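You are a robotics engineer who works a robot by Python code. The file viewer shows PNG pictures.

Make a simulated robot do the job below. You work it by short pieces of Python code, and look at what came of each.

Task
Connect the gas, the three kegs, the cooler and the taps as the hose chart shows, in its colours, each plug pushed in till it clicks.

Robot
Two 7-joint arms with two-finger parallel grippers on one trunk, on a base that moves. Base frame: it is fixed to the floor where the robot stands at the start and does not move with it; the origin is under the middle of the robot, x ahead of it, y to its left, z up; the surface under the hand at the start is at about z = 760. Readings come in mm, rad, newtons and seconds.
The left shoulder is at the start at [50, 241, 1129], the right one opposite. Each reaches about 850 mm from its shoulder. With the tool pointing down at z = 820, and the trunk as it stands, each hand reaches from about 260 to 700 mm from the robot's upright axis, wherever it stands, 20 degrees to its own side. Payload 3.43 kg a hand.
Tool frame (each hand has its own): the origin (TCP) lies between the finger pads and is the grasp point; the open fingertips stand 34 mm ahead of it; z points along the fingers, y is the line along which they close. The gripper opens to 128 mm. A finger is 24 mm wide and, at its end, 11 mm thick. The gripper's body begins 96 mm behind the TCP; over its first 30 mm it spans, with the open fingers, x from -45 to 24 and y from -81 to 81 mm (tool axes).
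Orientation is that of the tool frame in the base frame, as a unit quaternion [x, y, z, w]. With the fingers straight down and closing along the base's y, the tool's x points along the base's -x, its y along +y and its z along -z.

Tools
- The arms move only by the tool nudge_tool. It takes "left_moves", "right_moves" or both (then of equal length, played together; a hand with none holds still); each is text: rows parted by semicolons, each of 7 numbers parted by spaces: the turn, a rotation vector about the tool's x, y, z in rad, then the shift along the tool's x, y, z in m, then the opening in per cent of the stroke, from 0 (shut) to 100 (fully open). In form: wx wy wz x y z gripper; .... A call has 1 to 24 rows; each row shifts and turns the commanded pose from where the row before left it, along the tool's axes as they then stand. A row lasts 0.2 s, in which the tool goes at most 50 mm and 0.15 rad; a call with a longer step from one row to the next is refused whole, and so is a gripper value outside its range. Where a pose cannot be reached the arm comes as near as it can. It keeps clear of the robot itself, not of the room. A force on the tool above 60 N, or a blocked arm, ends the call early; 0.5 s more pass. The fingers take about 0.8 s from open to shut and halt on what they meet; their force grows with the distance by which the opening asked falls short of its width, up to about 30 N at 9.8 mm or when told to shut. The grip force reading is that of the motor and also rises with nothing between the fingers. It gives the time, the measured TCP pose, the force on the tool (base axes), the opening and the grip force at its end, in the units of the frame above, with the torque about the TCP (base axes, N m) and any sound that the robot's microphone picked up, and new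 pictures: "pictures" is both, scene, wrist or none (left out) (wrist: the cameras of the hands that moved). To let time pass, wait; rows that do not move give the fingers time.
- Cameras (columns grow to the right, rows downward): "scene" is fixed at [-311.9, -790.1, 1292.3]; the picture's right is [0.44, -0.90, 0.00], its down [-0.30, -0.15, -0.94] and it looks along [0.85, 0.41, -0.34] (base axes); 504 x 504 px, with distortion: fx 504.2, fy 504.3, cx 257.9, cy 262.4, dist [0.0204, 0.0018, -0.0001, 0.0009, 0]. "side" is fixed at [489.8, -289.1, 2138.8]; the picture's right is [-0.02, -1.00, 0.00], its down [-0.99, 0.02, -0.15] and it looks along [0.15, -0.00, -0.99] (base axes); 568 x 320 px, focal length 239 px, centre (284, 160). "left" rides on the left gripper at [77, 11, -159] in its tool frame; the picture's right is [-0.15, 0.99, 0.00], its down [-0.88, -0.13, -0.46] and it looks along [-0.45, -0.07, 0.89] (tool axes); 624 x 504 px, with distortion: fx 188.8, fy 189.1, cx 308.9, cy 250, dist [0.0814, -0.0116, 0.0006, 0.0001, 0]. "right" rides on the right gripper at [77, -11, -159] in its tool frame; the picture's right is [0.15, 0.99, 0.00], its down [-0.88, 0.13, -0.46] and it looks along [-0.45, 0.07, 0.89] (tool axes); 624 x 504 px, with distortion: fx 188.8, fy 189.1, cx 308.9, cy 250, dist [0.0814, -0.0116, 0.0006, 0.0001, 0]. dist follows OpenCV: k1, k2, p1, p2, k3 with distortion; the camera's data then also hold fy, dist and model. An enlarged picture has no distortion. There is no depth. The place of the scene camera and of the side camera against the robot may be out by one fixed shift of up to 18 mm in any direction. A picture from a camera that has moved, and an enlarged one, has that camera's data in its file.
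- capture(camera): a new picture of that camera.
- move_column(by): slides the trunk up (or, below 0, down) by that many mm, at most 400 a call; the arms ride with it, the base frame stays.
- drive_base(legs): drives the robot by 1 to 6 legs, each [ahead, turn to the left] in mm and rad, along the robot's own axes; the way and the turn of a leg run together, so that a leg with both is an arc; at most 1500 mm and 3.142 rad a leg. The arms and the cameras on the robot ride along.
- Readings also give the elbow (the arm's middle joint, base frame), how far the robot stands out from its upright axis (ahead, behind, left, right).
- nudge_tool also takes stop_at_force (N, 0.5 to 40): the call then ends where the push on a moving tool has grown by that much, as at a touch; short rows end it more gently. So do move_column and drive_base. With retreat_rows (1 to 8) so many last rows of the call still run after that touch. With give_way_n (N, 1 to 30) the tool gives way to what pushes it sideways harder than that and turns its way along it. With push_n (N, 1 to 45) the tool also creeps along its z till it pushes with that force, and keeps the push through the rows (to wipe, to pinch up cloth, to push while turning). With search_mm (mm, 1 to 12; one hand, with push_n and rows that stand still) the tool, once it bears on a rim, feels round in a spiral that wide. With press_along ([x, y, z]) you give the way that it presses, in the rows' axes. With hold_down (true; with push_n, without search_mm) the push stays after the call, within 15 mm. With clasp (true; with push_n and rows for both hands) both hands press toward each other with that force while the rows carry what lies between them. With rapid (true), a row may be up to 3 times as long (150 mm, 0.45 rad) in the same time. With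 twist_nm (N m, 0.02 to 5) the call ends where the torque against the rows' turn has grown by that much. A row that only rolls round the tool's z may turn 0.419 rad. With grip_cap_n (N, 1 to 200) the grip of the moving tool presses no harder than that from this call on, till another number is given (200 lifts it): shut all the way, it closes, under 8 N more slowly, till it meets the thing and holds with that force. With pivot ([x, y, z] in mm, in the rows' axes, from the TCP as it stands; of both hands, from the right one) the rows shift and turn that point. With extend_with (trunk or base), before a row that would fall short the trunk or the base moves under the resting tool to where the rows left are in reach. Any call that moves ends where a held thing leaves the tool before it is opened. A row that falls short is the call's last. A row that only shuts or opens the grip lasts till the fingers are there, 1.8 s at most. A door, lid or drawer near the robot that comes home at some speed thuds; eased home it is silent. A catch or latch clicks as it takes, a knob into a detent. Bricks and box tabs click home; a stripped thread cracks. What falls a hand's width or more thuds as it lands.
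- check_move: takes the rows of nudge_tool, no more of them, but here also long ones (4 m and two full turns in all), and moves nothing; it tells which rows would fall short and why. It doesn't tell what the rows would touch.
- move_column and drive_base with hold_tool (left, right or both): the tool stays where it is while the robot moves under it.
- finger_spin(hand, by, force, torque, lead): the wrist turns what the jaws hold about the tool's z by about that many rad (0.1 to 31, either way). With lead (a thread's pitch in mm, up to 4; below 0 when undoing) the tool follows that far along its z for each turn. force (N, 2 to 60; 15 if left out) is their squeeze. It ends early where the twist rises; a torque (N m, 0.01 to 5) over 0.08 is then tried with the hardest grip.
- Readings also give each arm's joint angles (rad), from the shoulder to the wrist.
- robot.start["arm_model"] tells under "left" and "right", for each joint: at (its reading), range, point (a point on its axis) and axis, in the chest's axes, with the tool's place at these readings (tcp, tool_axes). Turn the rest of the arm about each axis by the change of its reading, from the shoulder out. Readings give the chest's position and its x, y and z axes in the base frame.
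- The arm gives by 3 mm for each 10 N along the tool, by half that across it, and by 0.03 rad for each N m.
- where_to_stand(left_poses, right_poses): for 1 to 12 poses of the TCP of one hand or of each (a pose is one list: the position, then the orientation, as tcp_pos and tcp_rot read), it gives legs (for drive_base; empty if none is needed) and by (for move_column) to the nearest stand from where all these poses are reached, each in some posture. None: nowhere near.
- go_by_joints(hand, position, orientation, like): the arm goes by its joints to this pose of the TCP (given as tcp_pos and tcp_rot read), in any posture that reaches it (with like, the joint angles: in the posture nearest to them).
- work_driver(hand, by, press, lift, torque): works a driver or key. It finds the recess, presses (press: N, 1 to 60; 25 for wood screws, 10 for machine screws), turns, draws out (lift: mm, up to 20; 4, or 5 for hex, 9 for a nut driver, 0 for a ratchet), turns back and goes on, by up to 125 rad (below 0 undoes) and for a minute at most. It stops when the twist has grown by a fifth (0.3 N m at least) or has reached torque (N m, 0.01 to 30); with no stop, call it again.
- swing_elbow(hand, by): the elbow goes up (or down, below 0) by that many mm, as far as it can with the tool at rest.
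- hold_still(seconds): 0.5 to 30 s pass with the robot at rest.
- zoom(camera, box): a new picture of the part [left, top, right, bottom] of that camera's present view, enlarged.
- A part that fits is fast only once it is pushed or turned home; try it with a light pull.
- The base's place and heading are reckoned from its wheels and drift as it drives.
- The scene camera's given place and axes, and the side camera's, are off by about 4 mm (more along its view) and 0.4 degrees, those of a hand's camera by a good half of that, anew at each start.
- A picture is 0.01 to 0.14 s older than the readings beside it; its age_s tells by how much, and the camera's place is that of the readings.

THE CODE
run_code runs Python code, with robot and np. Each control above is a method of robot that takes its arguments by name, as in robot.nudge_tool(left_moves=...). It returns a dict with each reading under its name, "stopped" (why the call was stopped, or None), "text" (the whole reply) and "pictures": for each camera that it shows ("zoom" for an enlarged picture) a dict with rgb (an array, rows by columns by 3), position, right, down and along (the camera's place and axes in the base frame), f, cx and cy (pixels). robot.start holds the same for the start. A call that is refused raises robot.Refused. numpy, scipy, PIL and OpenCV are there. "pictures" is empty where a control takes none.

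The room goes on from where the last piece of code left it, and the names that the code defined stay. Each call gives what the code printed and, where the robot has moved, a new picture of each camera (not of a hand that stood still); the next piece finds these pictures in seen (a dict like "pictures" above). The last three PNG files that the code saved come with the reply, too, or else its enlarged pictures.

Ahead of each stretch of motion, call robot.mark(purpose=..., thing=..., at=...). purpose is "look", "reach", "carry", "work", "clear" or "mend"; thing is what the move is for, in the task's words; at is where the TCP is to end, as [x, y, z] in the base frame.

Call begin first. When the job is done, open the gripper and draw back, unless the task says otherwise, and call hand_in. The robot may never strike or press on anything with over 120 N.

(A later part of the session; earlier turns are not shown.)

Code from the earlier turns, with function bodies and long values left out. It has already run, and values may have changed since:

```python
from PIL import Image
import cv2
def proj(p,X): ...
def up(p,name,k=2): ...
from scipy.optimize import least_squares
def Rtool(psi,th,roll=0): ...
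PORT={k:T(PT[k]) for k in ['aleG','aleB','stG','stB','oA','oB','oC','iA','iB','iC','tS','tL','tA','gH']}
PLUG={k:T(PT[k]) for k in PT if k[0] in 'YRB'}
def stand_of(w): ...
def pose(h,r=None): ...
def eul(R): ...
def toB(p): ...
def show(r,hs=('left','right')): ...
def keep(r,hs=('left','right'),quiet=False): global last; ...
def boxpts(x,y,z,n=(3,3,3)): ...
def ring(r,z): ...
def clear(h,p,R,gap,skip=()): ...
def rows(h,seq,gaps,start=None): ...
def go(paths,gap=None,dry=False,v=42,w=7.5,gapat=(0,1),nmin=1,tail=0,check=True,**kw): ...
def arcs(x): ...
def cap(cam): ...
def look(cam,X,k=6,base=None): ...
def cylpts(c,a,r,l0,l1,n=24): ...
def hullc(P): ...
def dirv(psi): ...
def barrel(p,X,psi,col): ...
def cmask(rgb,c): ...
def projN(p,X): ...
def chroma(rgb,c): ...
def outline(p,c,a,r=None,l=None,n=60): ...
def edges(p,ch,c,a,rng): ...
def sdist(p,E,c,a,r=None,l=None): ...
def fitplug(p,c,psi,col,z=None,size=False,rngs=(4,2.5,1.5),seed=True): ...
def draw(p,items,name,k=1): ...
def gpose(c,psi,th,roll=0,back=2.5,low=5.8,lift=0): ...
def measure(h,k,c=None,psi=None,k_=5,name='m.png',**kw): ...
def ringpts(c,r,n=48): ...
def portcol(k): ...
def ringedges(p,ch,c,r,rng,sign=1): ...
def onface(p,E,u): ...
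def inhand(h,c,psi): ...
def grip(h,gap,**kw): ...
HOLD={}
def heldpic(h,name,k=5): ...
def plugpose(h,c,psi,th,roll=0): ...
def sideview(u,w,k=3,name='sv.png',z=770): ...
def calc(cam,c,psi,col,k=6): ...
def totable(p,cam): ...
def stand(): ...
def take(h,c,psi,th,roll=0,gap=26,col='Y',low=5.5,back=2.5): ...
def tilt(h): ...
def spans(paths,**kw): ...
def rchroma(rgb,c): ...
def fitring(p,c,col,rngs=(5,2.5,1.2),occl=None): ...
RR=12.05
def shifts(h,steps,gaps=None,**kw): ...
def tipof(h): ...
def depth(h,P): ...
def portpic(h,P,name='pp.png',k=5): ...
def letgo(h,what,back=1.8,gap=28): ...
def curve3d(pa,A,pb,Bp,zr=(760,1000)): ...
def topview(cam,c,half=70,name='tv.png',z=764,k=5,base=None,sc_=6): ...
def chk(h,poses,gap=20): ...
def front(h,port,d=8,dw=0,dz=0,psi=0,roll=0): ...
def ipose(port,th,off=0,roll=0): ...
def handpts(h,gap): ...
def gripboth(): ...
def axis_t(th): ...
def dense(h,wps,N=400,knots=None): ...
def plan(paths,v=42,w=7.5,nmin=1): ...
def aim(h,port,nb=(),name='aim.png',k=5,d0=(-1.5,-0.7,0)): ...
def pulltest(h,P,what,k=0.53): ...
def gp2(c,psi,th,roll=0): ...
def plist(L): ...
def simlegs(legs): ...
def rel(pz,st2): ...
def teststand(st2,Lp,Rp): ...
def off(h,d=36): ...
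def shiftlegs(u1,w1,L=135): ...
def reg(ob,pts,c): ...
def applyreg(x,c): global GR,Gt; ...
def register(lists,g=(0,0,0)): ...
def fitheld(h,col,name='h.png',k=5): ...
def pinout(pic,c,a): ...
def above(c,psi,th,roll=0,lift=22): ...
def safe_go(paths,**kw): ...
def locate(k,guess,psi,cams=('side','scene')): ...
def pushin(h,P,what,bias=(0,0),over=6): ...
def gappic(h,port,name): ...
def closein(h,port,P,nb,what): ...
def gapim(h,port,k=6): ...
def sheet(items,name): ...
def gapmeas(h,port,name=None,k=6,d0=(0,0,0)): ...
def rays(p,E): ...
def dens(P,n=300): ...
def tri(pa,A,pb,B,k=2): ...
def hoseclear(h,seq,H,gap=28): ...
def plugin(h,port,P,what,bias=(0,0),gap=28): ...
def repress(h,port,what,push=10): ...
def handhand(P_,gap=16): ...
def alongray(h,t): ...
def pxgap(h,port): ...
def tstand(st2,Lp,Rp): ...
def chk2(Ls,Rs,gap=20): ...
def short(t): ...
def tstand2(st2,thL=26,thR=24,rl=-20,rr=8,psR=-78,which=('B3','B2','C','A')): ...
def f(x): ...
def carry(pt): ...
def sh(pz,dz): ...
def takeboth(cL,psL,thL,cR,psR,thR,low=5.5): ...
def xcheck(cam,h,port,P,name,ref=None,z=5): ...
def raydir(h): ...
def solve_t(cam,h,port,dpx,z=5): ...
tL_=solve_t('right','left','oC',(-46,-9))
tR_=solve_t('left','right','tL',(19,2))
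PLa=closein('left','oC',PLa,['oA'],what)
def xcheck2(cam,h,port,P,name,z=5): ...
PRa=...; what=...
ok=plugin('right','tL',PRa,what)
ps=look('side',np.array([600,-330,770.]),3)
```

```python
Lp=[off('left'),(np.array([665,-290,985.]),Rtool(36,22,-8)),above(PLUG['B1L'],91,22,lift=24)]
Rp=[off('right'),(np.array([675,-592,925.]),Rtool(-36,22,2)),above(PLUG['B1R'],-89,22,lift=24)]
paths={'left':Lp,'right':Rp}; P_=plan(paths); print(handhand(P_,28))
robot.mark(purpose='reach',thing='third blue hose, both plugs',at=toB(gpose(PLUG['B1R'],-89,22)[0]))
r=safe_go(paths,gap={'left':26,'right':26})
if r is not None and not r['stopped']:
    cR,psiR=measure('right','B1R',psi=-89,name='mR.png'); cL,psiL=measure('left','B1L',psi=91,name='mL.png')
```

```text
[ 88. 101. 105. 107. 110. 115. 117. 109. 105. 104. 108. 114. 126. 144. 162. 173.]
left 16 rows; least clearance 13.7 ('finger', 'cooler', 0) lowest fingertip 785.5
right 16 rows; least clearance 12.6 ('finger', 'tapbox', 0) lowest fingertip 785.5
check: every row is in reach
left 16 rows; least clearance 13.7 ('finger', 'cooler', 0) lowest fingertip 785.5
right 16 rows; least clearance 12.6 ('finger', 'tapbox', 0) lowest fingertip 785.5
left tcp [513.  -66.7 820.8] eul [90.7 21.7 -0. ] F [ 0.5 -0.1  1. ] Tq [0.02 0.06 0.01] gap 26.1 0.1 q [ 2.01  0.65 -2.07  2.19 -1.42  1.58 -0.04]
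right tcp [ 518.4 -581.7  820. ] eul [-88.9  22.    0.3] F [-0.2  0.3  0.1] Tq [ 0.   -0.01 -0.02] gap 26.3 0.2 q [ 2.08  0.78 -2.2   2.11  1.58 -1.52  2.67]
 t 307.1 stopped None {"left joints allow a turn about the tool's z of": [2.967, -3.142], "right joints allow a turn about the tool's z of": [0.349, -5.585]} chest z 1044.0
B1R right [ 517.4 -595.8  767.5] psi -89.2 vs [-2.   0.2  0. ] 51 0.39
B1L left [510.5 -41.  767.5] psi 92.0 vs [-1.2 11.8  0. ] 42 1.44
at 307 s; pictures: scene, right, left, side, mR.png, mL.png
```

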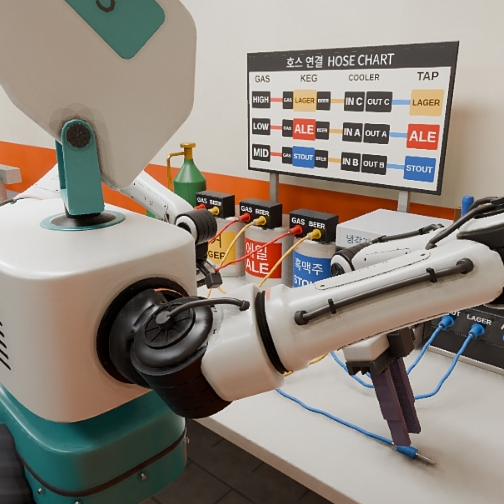

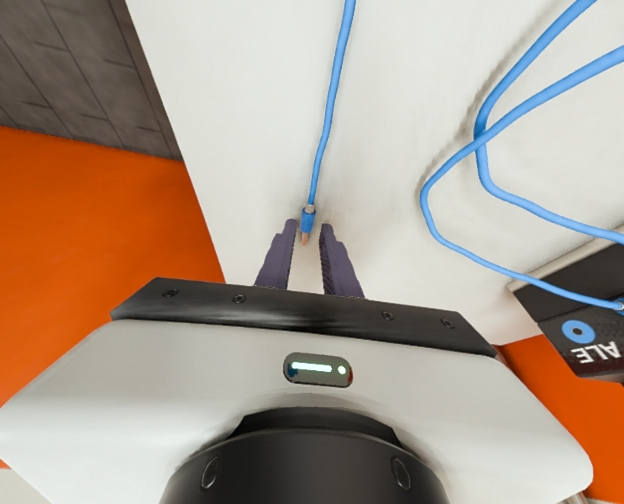

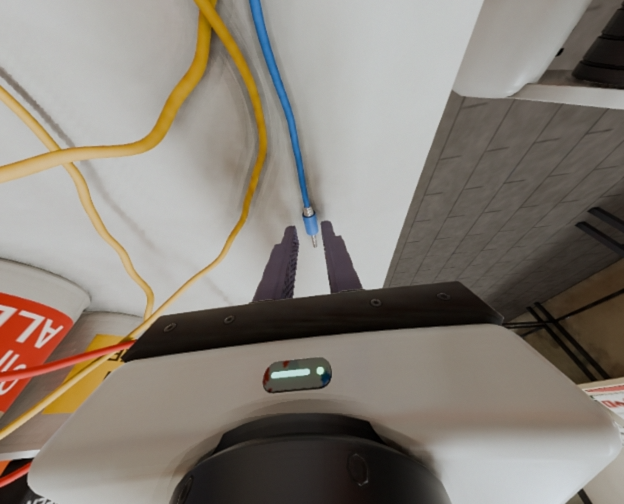

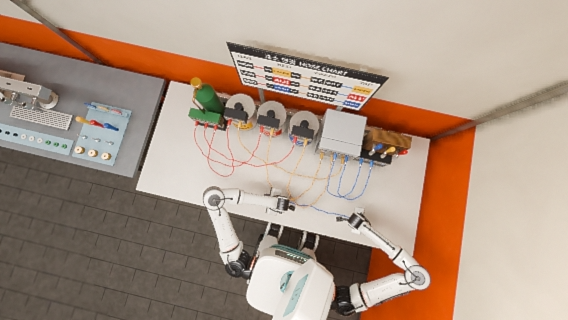

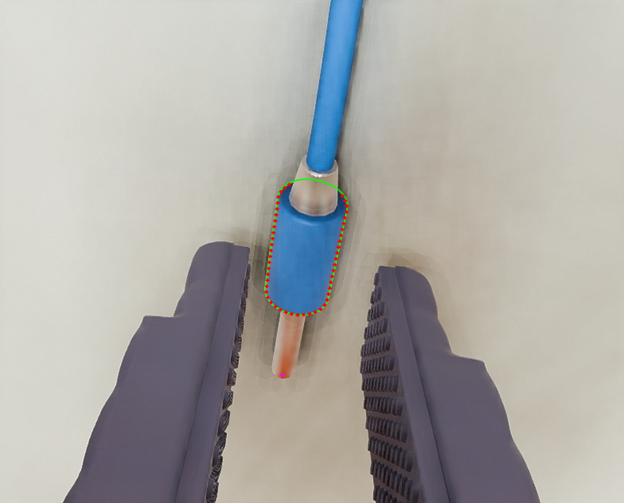

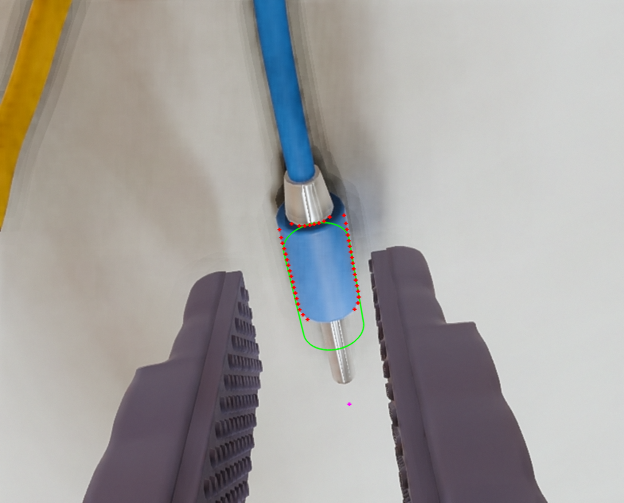

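```python
cL,psiL=measure('left','B1L',psi=92,name='mL.png',seed=False)
ok=False
if np.linalg.norm(cL-PLUG['B1L'])<4:
    ok=takeboth(cL+[0.3,-0.3,0],psiL,22,cR+[0.5,0,0],-89,22)
if ok:
    Lp=[plugpose('left',(470,-54,778),90,22),plugpose('left',(452,-60,810),88,22),plugpose('left',(470,-85,880),78,22)]
    Rp=[plugpose('right',(478,-595,778),-89,22),plugpose('right',(460,-596,810),-87,22),plugpose('right',(478,-602,880),-77,22)]
    paths={'left':Lp,'right':Rp}; spans(paths,v=26); r=go(paths,dry=True,v=26)
```

```text
B1L left [510.6 -50.6 767.5] psi 92.4 vs [-1.1  2.2  0. ] 52 0.55
left 5 rows; least clearance 117.9 ('body', 'table', 3) lowest fingertip 761.8
right 5 rows; least clearance 117.9 ('body', 'table', 3) lowest fingertip 761.8
check: every row is in reach
left 5 rows; least clearance 117.9 ('body', 'table', 3) lowest fingertip 761.8
right 5 rows; least clearance 117.9 ('body', 'table', 3) lowest fingertip 761.8
left tcp [511.4 -66.7 797. ] eul [92.6 22.   0.2] F [-0.8 -0.7  0.8] Tq [-0.03  0.03 -0.06] gap 26.1 0.0 q [ 1.97  0.62 -2.11  2.17 -1.46  1.53  0.  ]
right tcp [ 519.2 -582.3  799.1] eul [-88.9  22.    0.3] F [0.2 0.1 0.3] Tq [-0.01 -0.02 -0.01] gap 26.3 0.2 q [ 1.99  0.79 -2.17  2.1   1.51 -1.52  2.7 ]
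 t 308.2 stopped None {"left joints allow a turn about the tool's z of": [2.967, -3.142], "right joints allow a turn about the tool's z of": [0.175, -5.585]} chest z 1045.8
left miss [-0.1 -1.  -0.8]
right miss [ 1.5 -1.3  1.3]
left tcp [511.4 -66.7 797. ] eul [92.6 22.   0.2] F [-0.6 -0.   0.5] Tq [ 0.   -0.01  0.  ] gap 14.2 29.8 q [ 1.96  0.62 -2.11  2.17 -1.46  1.53  0.  ]
right tcp [ 519.1 -582.3  799.2] eul [-88.9  22.    0.3] F [ 0.1  0.  -0.1] Tq [-0.    0.02 -0.02] gap 14.2 30.2 q [ 1.99  0.79 -2.17  2.1   1.51 -1.52  2.7 ]
 t 309.0 stopped None {'left_mean force': [0.09, 0.09, -0.04], 'right_mean force': [-0.11, 0.09, -0.21], "left joints allow a turn about the tool's z of": [2.967, -3.142], "right joints allow a turn about the tool's z of": [0.175, -5.585]} chest z 1045.8
left in hand [-3.13  0.   33.98] shift [0.87] 8 finger to face 5.8
right in hand [-0.72  0.   33.01] shift [-1.72] 8 finger to face 3.2
span [544. 542. 540. 537. 532. 525. 520. 517.]
left 8 rows; least clearance 117.6 ('body', 'table', 0) lowest fingertip 761.7
right 8 rows; least clearance 119.6 ('body', 'table', 0) lowest fingertip 763.7
check: every row is in reach
at 309 s; pictures: scene, right, left, side, mL.png, h_left.png, h_right.png
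```

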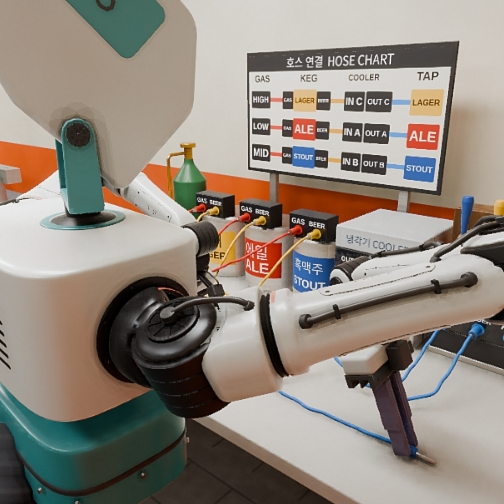

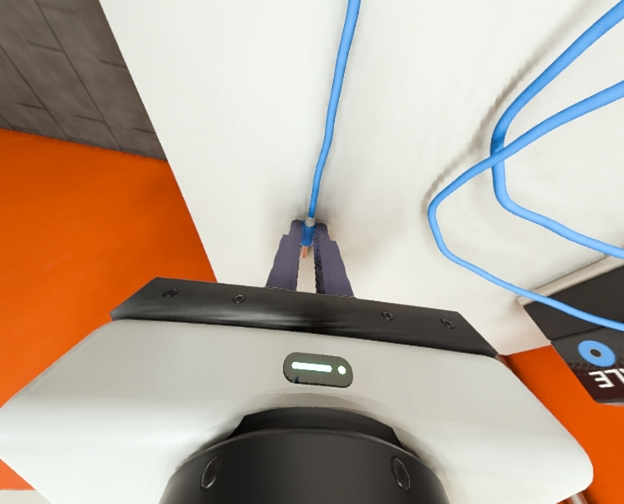

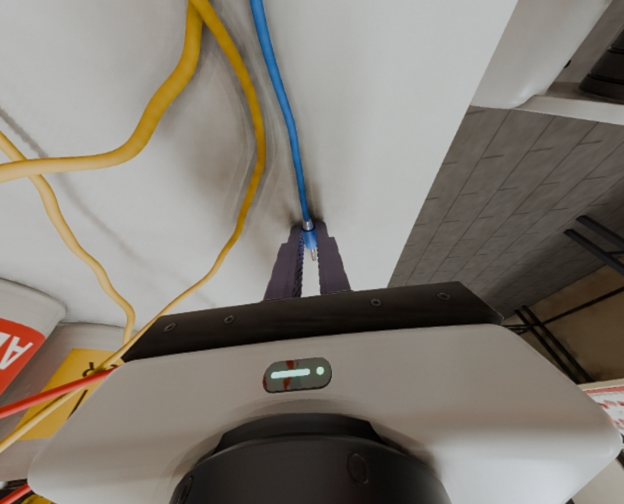

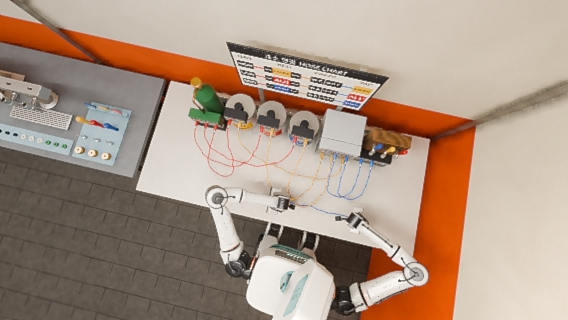

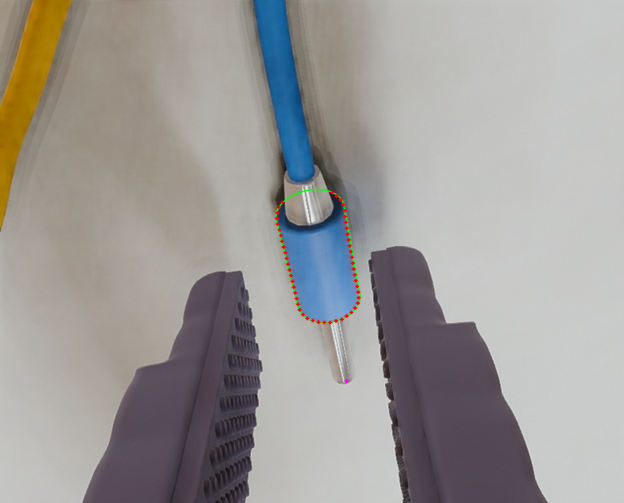

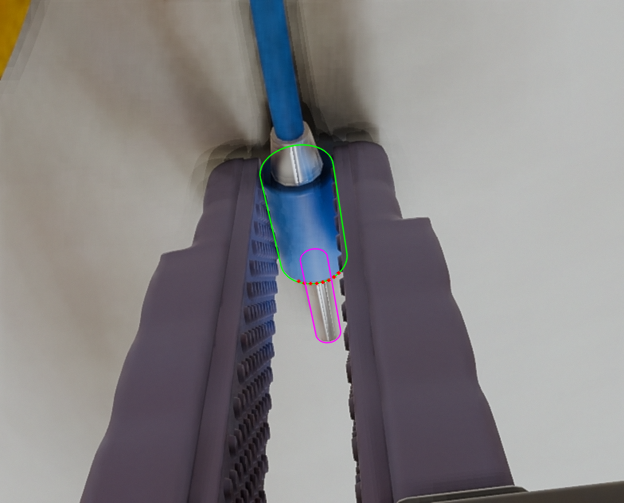

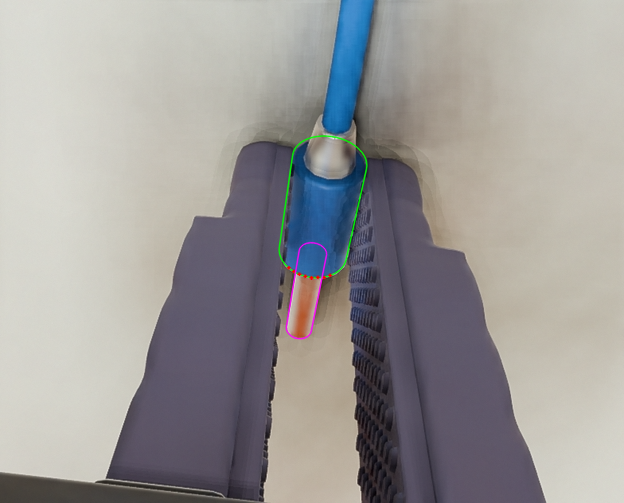

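```python
Lp=[plugpose('left',(498,-52.5,775),92,22),plugpose('left',(462,-55,786),90,22),plugpose('left',(450,-61,820),87,22),plugpose('left',(468,-85,885),78,22)]
Rp=[plugpose('right',(506,-595.5,775),-89,22),plugpose('right',(470,-595,786),-89,22),plugpose('right',(458,-596,820),-86,22),plugpose('right',(476,-602,885),-77,22)]
paths={'left':Lp,'right':Rp}; spans(paths,v=26)
robot.mark(purpose='carry',thing='third blue hose, out from under the yellow loop, to OUT A and tap ALE',at=toB(front('right','tA',9)[0]))
r=safe_go(paths,v=26)
up(look('side',np.array([560,-330,790.]),3),'s1.png',2); up(look('scene',np.array([520,-350,820.]),2.5),'s2.png',2)
```

```text
span [543. 542. 540. 537. 532. 526. 520. 517.]
left 8 rows; least clearance 123.4 ('body', 'table', 0) lowest fingertip 767.4
right 8 rows; least clearance 123.7 ('body', 'table', 0) lowest fingertip 767.7
check: every row is in reach
left 8 rows; least clearance 123.4 ('body', 'table', 0) lowest fingertip 767.4
right 8 rows; least clearance 123.7 ('body', 'table', 0) lowest fingertip 767.7
left tcp [ 462.5 -100.5  915.8] eul [77.9 22.2  0.1] F [-0.7 -0.2 -0.2] Tq [-0.02  0.01 -0.03] gap 14.2 29.9 q [ 2.2   0.58 -1.82  2.29 -1.13  1.71 -0.1 ]
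right tcp [ 474.1 -589.   914.5] eul [-77.1  22.1  -0.5] F [-0.2  0.7  0. ] Tq [-0.04  0.01  0.  ] gap 14.0 30.3 q [ 2.28  0.96 -2.02  2.28  1.74 -1.75  2.45]
 t 311.0 stopped None {"left joints allow a turn about the tool's z of": [2.967, -3.665], "right joints allow a turn about the tool's z of": [0.524, -5.411]} chest z 1044.7
at 311 s; pictures: scene, right, left, side, s1.png, s2.png
```

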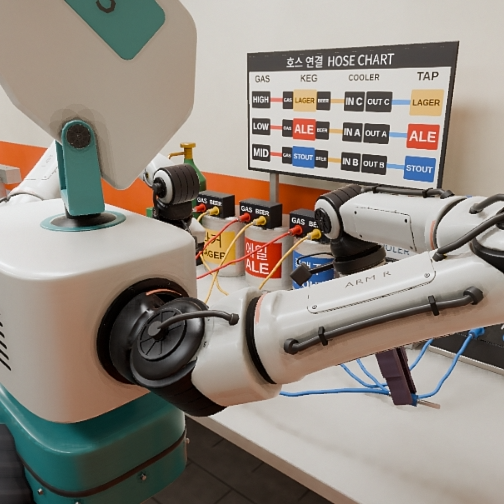

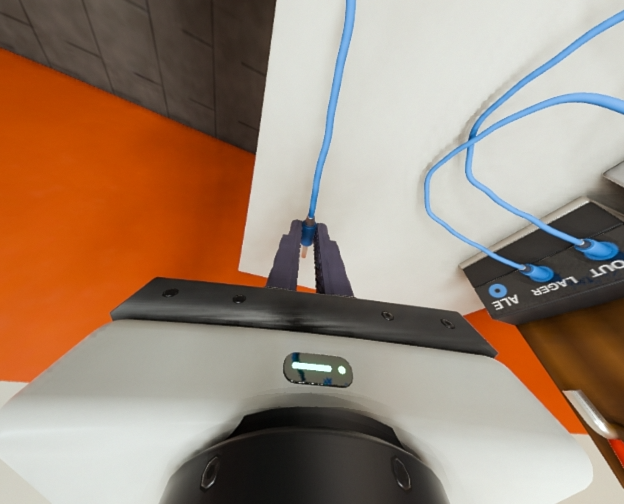

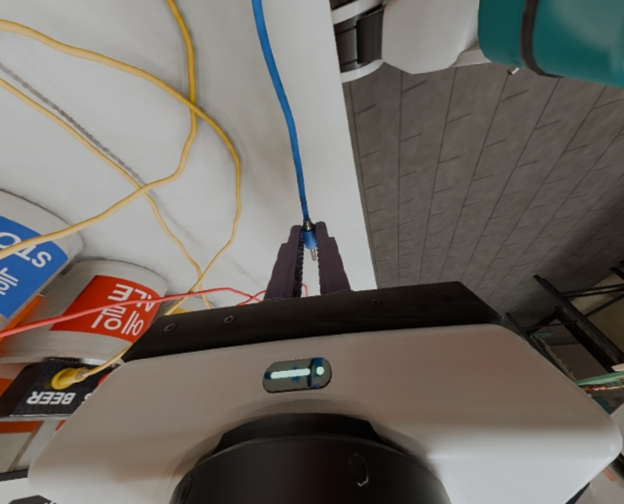

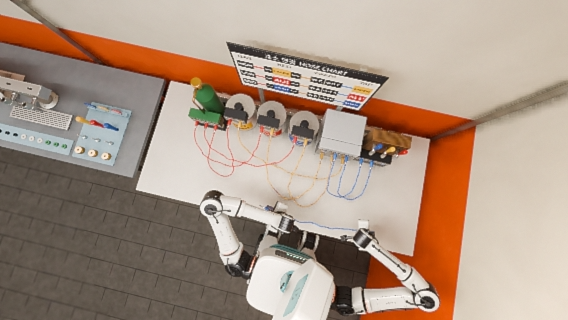

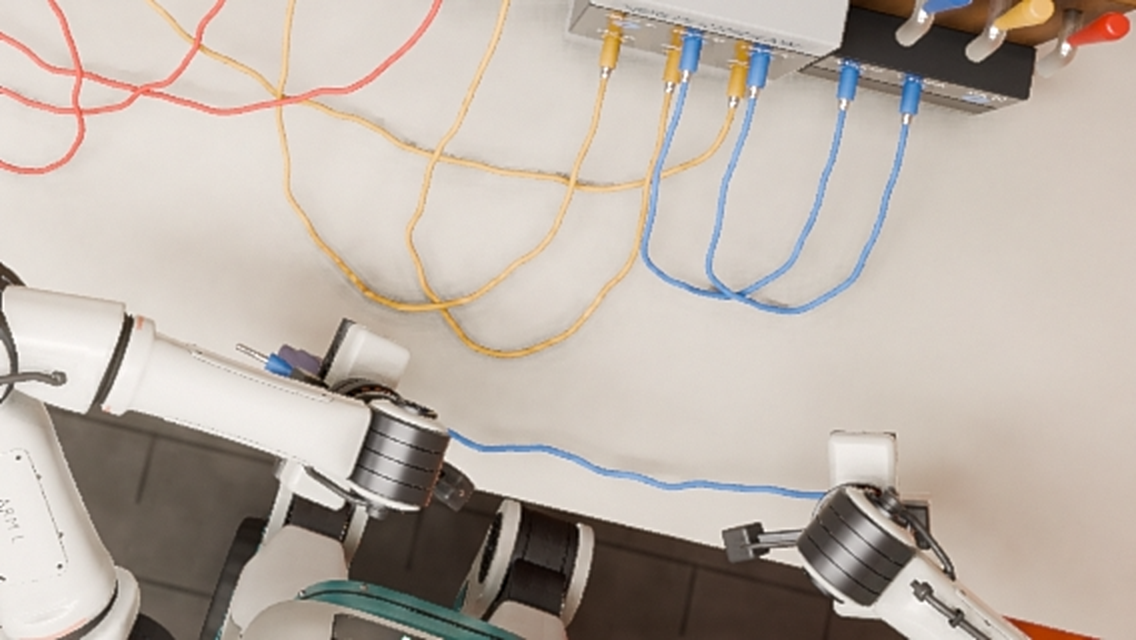

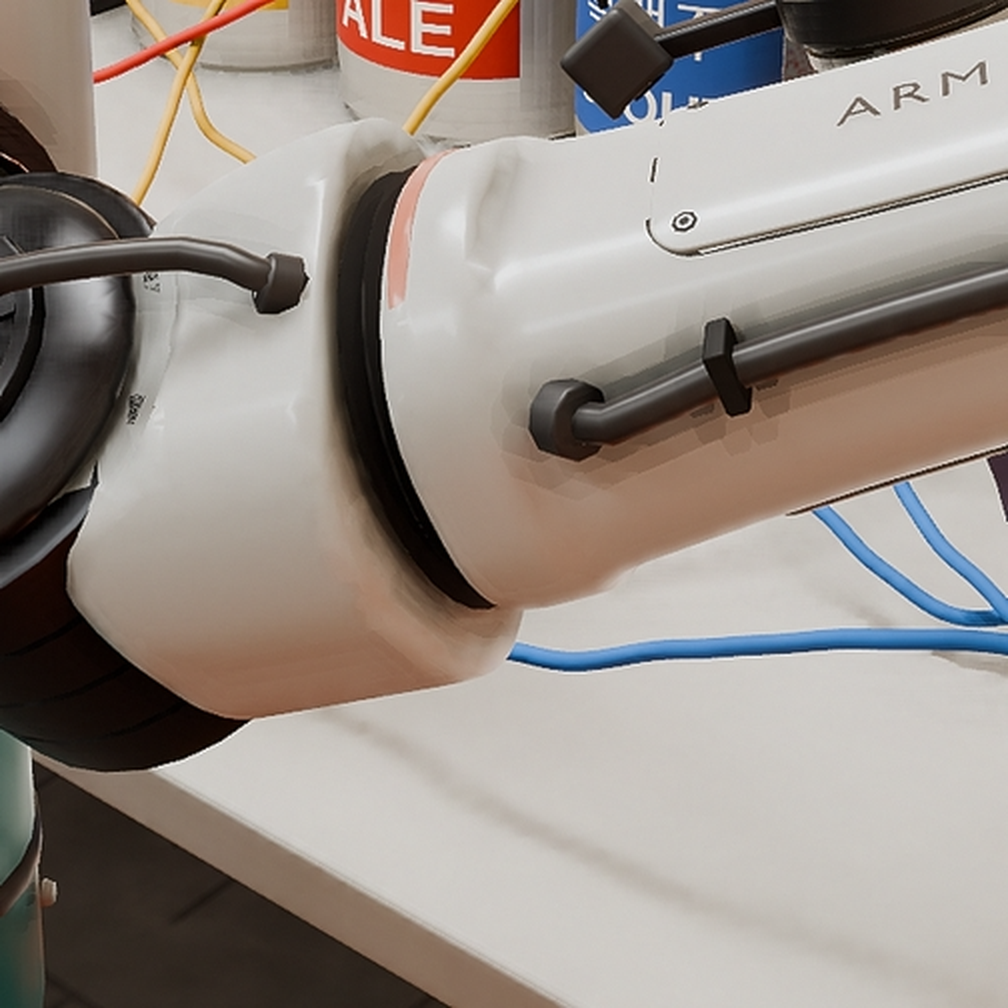

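```python
alongray('right',3.5)
Lp=[plugpose('left',(590,-205,972),44,22,-3),plugpose('left',(722,-298,945),8,22,-7),front('left','oA',9,roll=-8)]
Rp=[plugpose('right',(600,-640,955),-42,22,0),plugpose('right',(742,-645,890),-7,22,0),front('right','tA',9,roll=0)]
paths={'left':Lp,'right':Rp}; spans(paths,v=36)
print(short(chk2([front('left','oA',-38,roll=-8)],[front('right','tA',-39)])), clear('left',*front('left','oA',-30,roll=-8),28)[:3])
r=safe_go(paths,v=36)
if r is not None and not r['stopped']:
    PLa=aim('left','oA',[],'a_left.png',d0=(0,0,0))
    PRa=aim('right','tA',[],'a_right.png',d0=(0,0,0))
    for a_ in (('scene','left','oA',PLa,'sc.png'),('left','right','tA',PRa,'sc2.png')):
        try: xcheck2(*a_)
        except Exception as e: print(a_[:3],e)
    a_=Image.open('a_left.png').crop((300,100,1000,800)); b_=Image.open('a_right.png').crop((300,100,1000,800)); W=Image.new('RGB',(1400,700)); W.paste(a_,(0,0)); W.paste(b_,(700,0)); W.save('both.png')
```

```text
hold [-2.27  0.   36.14]
span [514. 502. 489. 474. 457. 439. 420. 402. 384. 368. 355. 346. 341. 339.]
ok [(np.float64(5.764624913732064), 'finger', 'cooler'), (np.float64(45.51489446624204), 'body', 'cooler'), (np.float64(62.66299485504545), 'finger', 'stBlk')]
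left 14 rows; least clearance 44.8 ('finger', 'cooler', 13) lowest fingertip 889.7
right 14 rows; least clearance 44.8 ('finger', 'tapbox', 13) lowest fingertip 835.5
check: every row is in reach
left 14 rows; least clearance 44.8 ('finger', 'cooler', 13) lowest fingertip 889.7
right 14 rows; least clearance 44.8 ('finger', 'tapbox', 13) lowest fingertip 835.5
left tcp [ 755.2 -302.2  933.8] eul [ 0.2 22.1 -8.3] F [-0.1 -0.1  0.1] Tq [-0.02 -0.    0.03] gap 14.2 30.3 q [ 1.88  0.21 -1.72  1.27 -1.55  1.3  -1.94]
right tcp [ 772.6 -638.8  873.2] eul [ 0.1 22.5  0.3] F [-0.1 -0.1 -1. ] Tq [-0.    0.02  0.  ] gap 14.0 30.0 q [ 1.85  0.74 -1.9   1.22  1.68 -1.14  0.37]
 t 314.7 stopped None {"left joints allow a turn about the tool's z of": [1.047, -4.887], "right joints allow a turn about the tool's z of": [2.618, -3.316]} chest z 1045.3
  oA by size [-0.91  0.66  1.5 ] 42 0.018
left oA offset [-0.69  0.6   1.34] [-0.  0.  0.] | tip-port [-5.96  1.87 -1.3 ] axis [1.    0.003 0.002]
  tA by size [1.42 1.59 0.48] 40 0.015
right tA offset [1.16 1.56 0.68] [-0.  0. -0.] | tip-port [-9.68  1.17  1.53] axis [1.    0.001 0.009]
at 315 s; pictures: scene, right, left, side, sc.png, sc2.png, both.png
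```

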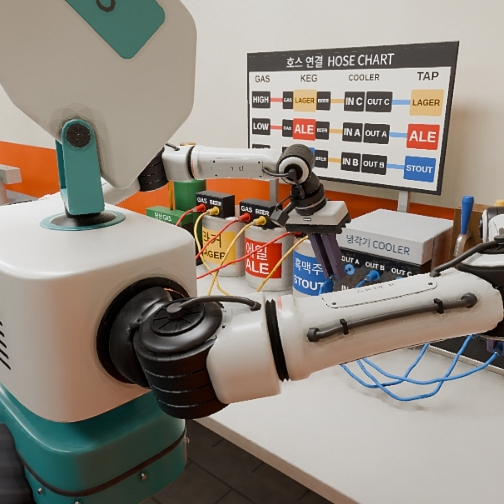

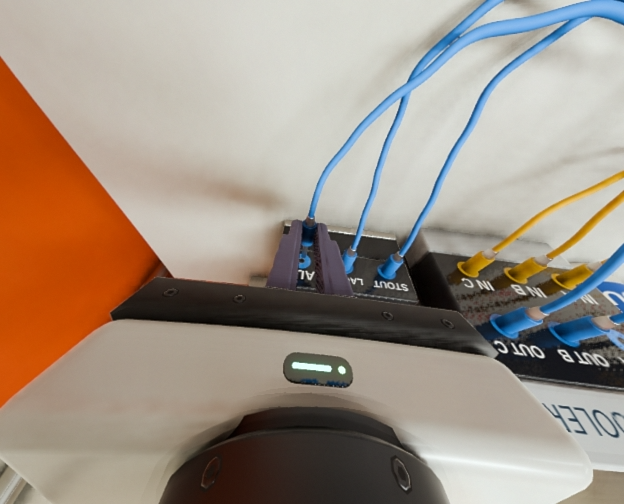

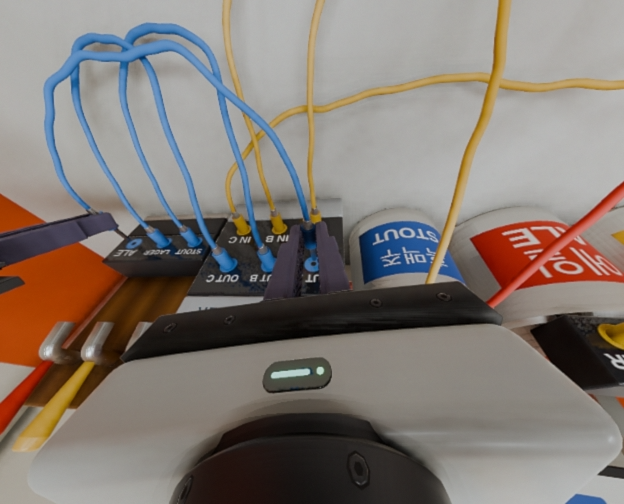

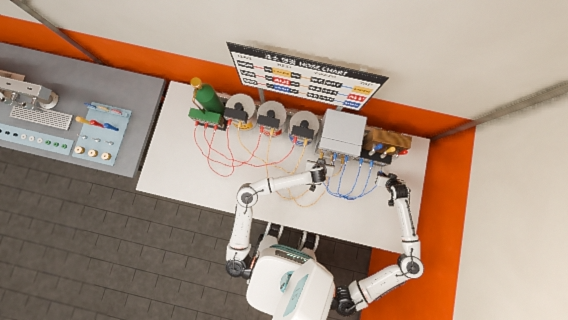

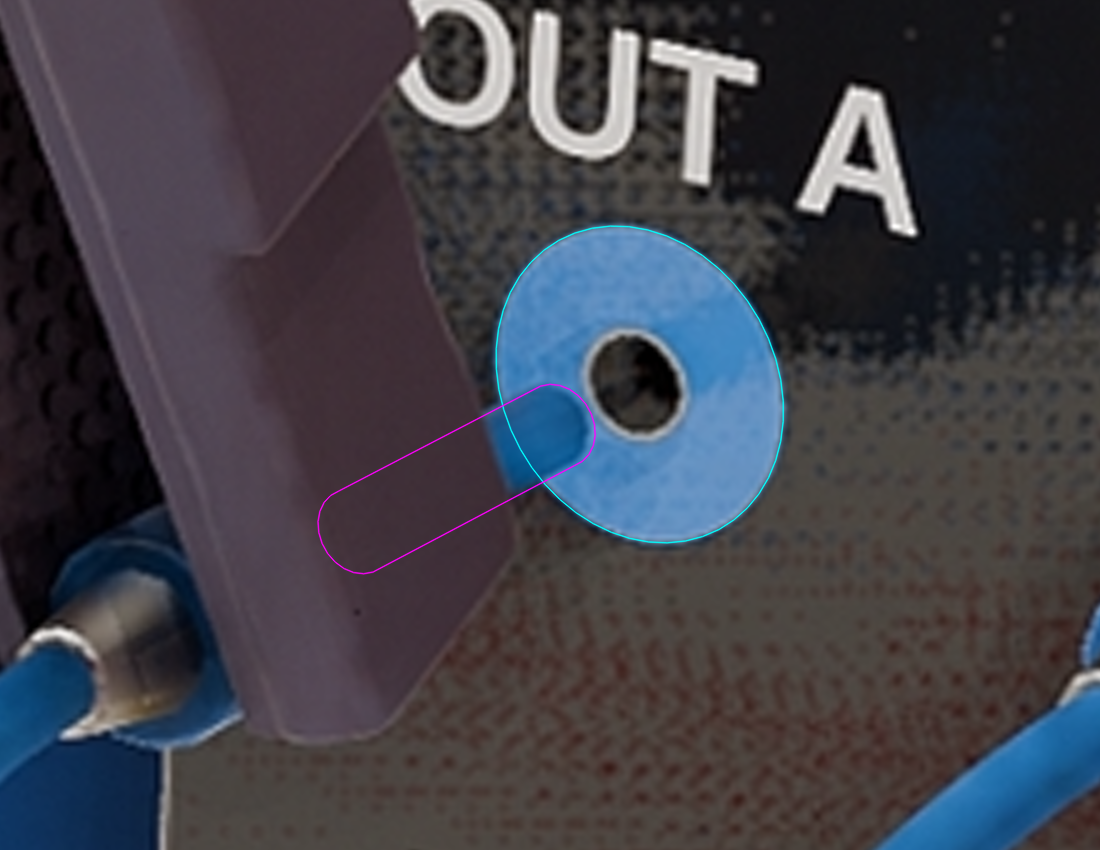

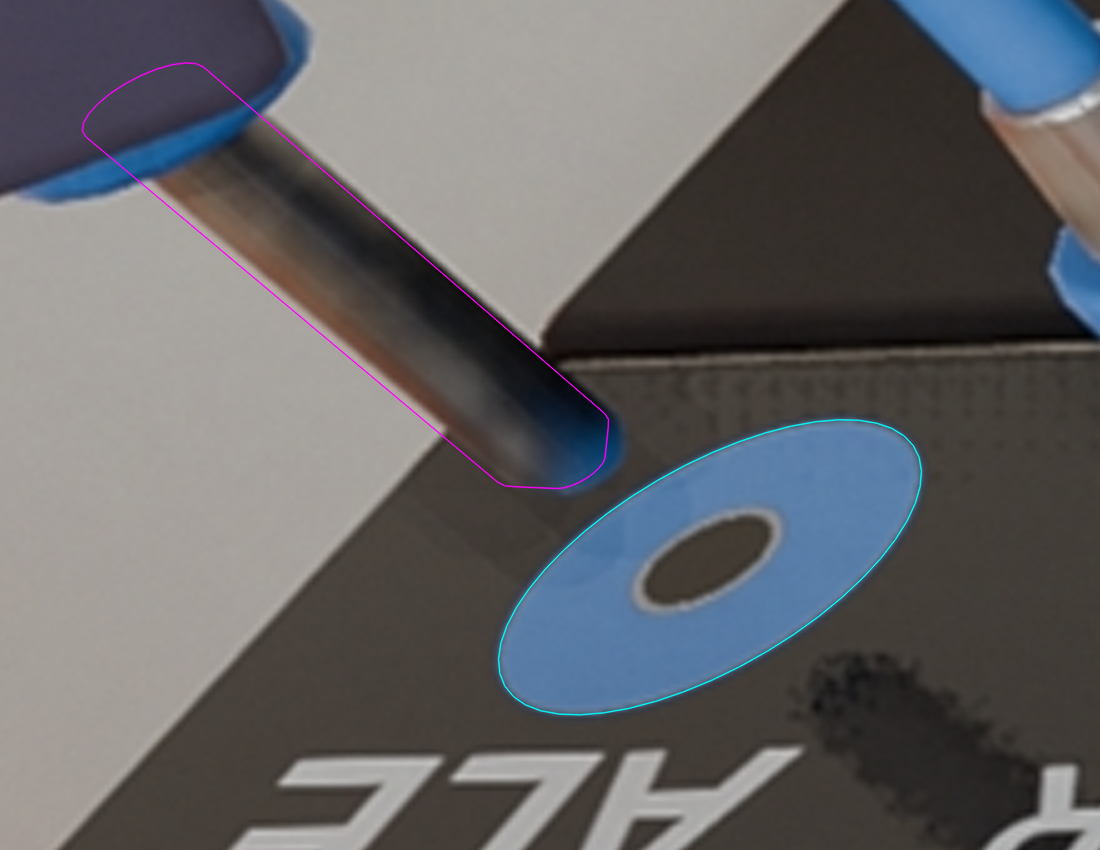

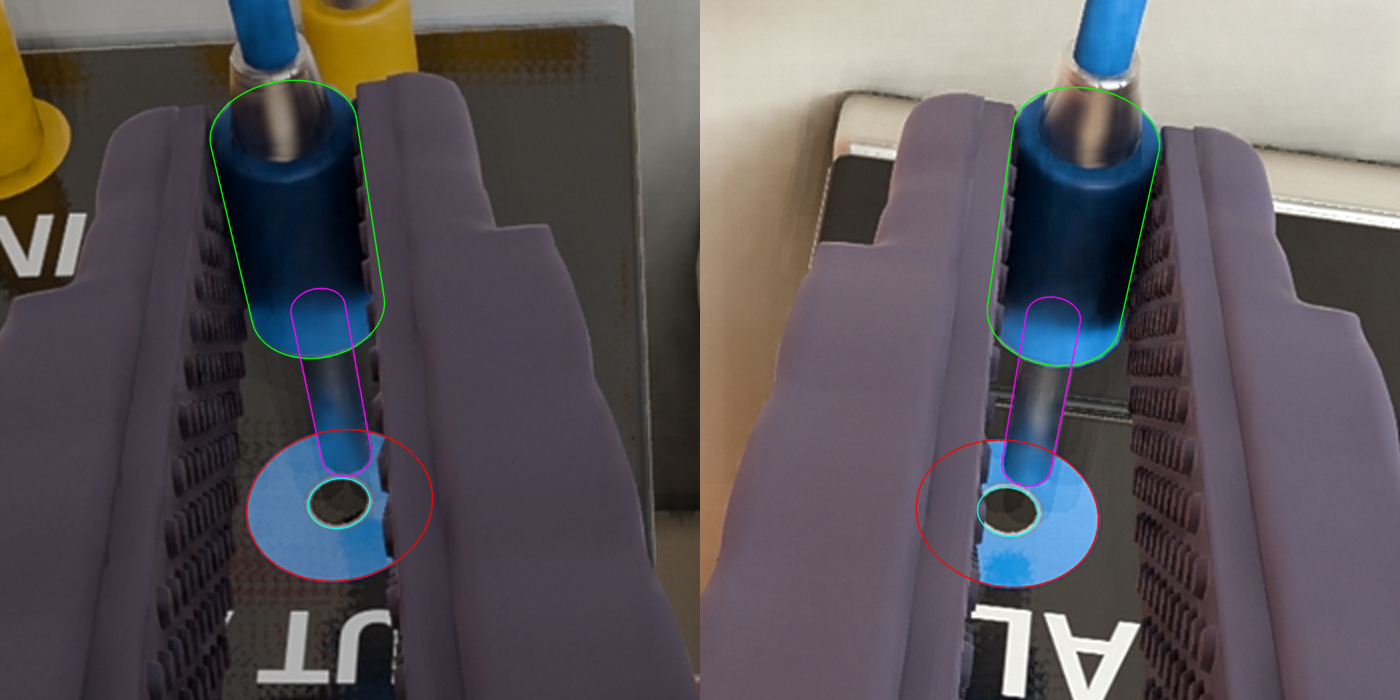

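```python
tR_=solve_t('left','right','tA',(14,2)); alongray('right',tR_)
what='blue hose plug into cooler OUT A'
PLa=closein('left','oA',PLa,[],what)
xcheck2('scene','left','oA',PLa,'sc.png')
```

```text
right px per mm along ray [18.1  1.4] t 0.78 rest px [-0.  1.]
hold [-2.62  0.   36.83]
left tcp [ 757.4 -304.2  934.5] eul [ 0.2 22.1 -8.3] F [ 0.4  0.5 -0.9] Tq [-0.03 -0.01 -0.02] gap 14.2 29.8 q [ 1.89  0.2  -1.72  1.24 -1.55  1.31 -1.96]
 t 315.5 stopped None {"left joints allow a turn about the tool's z of": [1.047, -4.887]} chest z 1045.3
  oA by size [-1.3   1.    0.22] 38 0.008
left oA offset [-1.46  1.04  0.33] [-0. -0.  0.] | tip-port [-2.99 -0.52  0.42] axis [1.    0.003 0.002]
at 316 s; pictures: scene, side, a_left.png, sc.png
```

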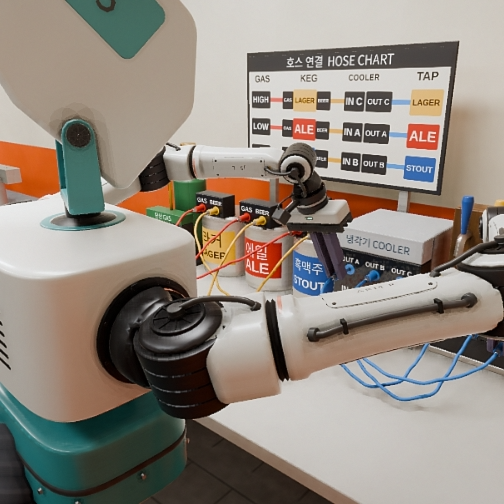

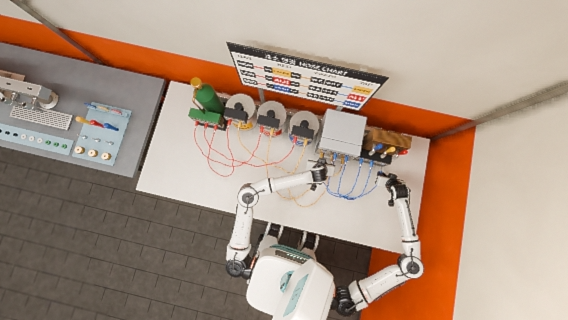

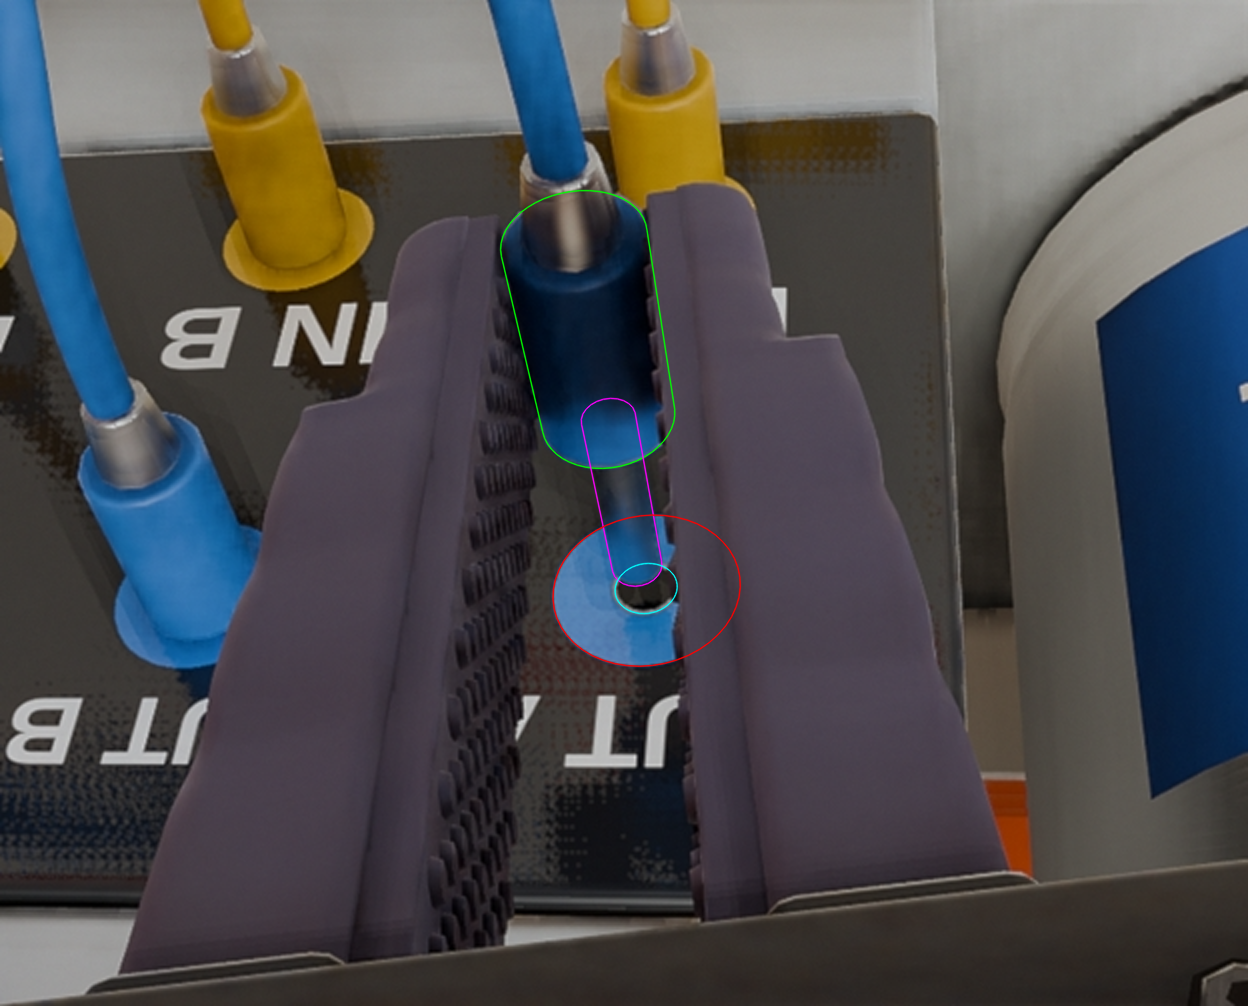

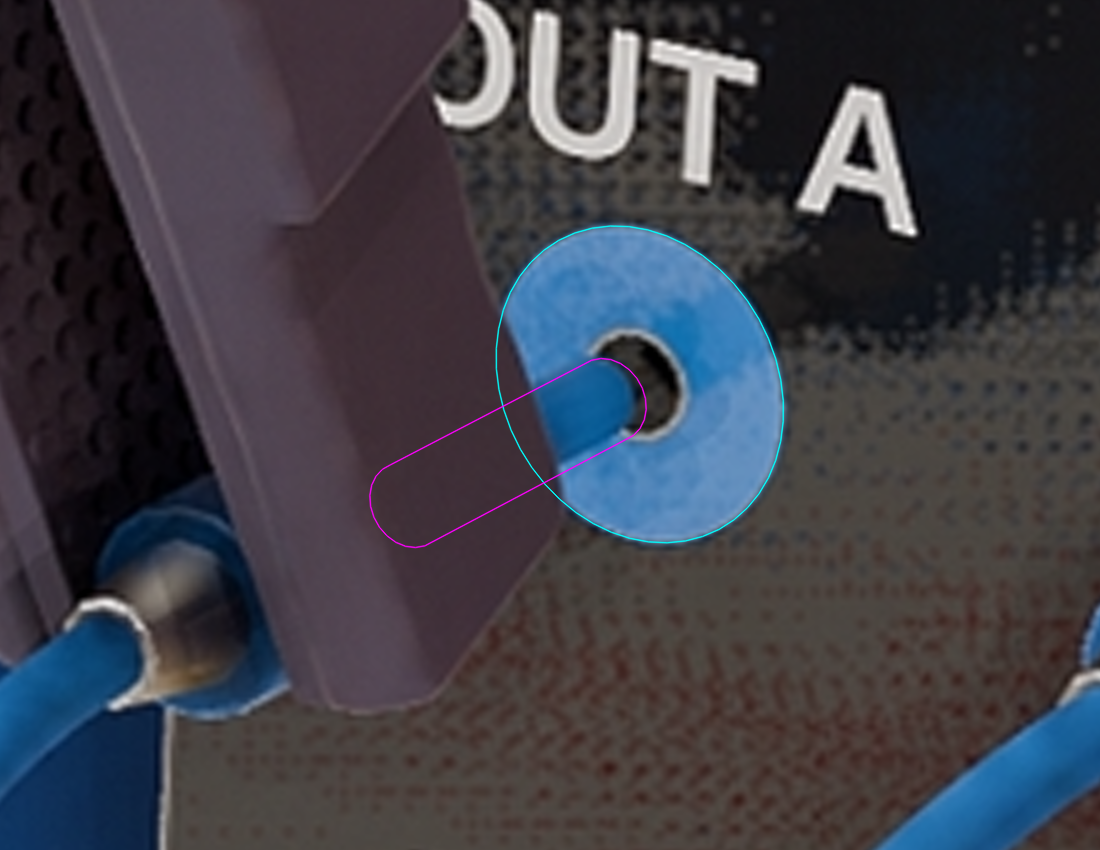

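```python
t_=solve_t('scene','left','oA',(-8,-4)); alongray('left',float(np.clip(t_,-1,0)))
ok=plugin('left','oA',PLa,what)
if ok:
    what='blue hose plug into tap ALE'
    PRa=closein('right','tA',PRa,[],what)
    xcheck2('left','right','tA',PRa,'sc.png')
    p,R=pose('right'); print([(round(a,1),b,c) for a,b,c in clear('right',p+[35,0,0],R,28)[:3]])
```

```text
left px per mm along ray [6.8 5.2] t -1.03 rest px [-1.  1.]
hold [-2.67  0.   33.09]
left tcp [ 772.  -304.4  934.6] eul [-0.1 21.9 -8.3] F [-1.5 -0.2 -2.4] Tq [0.02 0.1  0.03] gap 14.2 29.9 q [ 1.87  0.17 -1.71  1.17 -1.54  1.31 -2.01]
 t 317.5 stopped None {"left joints allow a turn about the tool's z of": [0.873, -5.061]} chest z 1045.2
   tip - port [10.7 -0.8  0.9]
left tcp [ 793.1 -305.5  935.3] eul [ 0.2 21.2 -8. ] F [-13.3   2.9  -1.3] Tq [0.1  0.37 0.11] gap 14.2 30.2 q [ 1.85  0.12 -1.7   1.   -1.52  1.32 -2.12]
 t 319.6 stopped None {"left joints allow a turn about the tool's z of": [0.873, -5.061], 'heard': 'snap'} chest z 1045.2
   tip - port [31.5 -1.7  1. ]
left tcp [ 793.1 -304.4  934. ] eul [ 0.1 22.4 -8.4] F [ 4.3 -0.  -2.8] Tq [0.02 0.   0.03] gap 14.2 29.7 q [ 1.85  0.14 -1.71  1.06 -1.54  1.3  -2.08]
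 t 320.4 stopped None {'left_mean force': [2.95, -1.42, -3.22], 'right_mean force': [0.09, -0.32, -0.67], "left joints allow a turn about the tool's z of": [0.873, -5.061]} chest z 1045.6
   tip - port [32.1 -0.6  0.8]
pull 3.2 holds
left tcp [ 791.2 -306.2  934.5] eul [ 0.1 22.5 -8.3] F [ 0.4  1.  -0.7] Tq [-0.01 -0.02 -0.01] gap 28.4 0.0 q [ 1.85  0.13 -1.71  1.06 -1.54  1.3  -2.08]
 t 321.1 stopped None {"left joints allow a turn about the tool's z of": [0.873, -5.061]} chest z 1044.4
right tcp [ 777.8 -639.7  873. ] eul [-0.  22.4  0.4] F [ 0.3  0.3 -0.8] Tq [0.02 0.   0.  ] gap 14.0 30.1 q [ 1.84  0.73 -1.9   1.19  1.68 -1.14  0.36]
 t 321.8 stopped None {"right joints allow a turn about the tool's z of": [2.618, -3.316]} chest z 1044.4
  tA by size [ 1.84  0.86 -1.89] 36 0.011
right tA offset [ 1.78  0.86 -1.85] [-0. -0. -0.] | tip-port [-4.55  0.93  3.19] axis [ 1.    -0.     0.006]
[(np.float64(4.2), 'finger', 'tapbox'), (np.float64(18.1), 'body', 'faucets'), (np.float64(46.0), 'finger', 'faucets')]
at 322 s; pictures: scene, right, left, side, oA.png, a_right.png, sc.png
```

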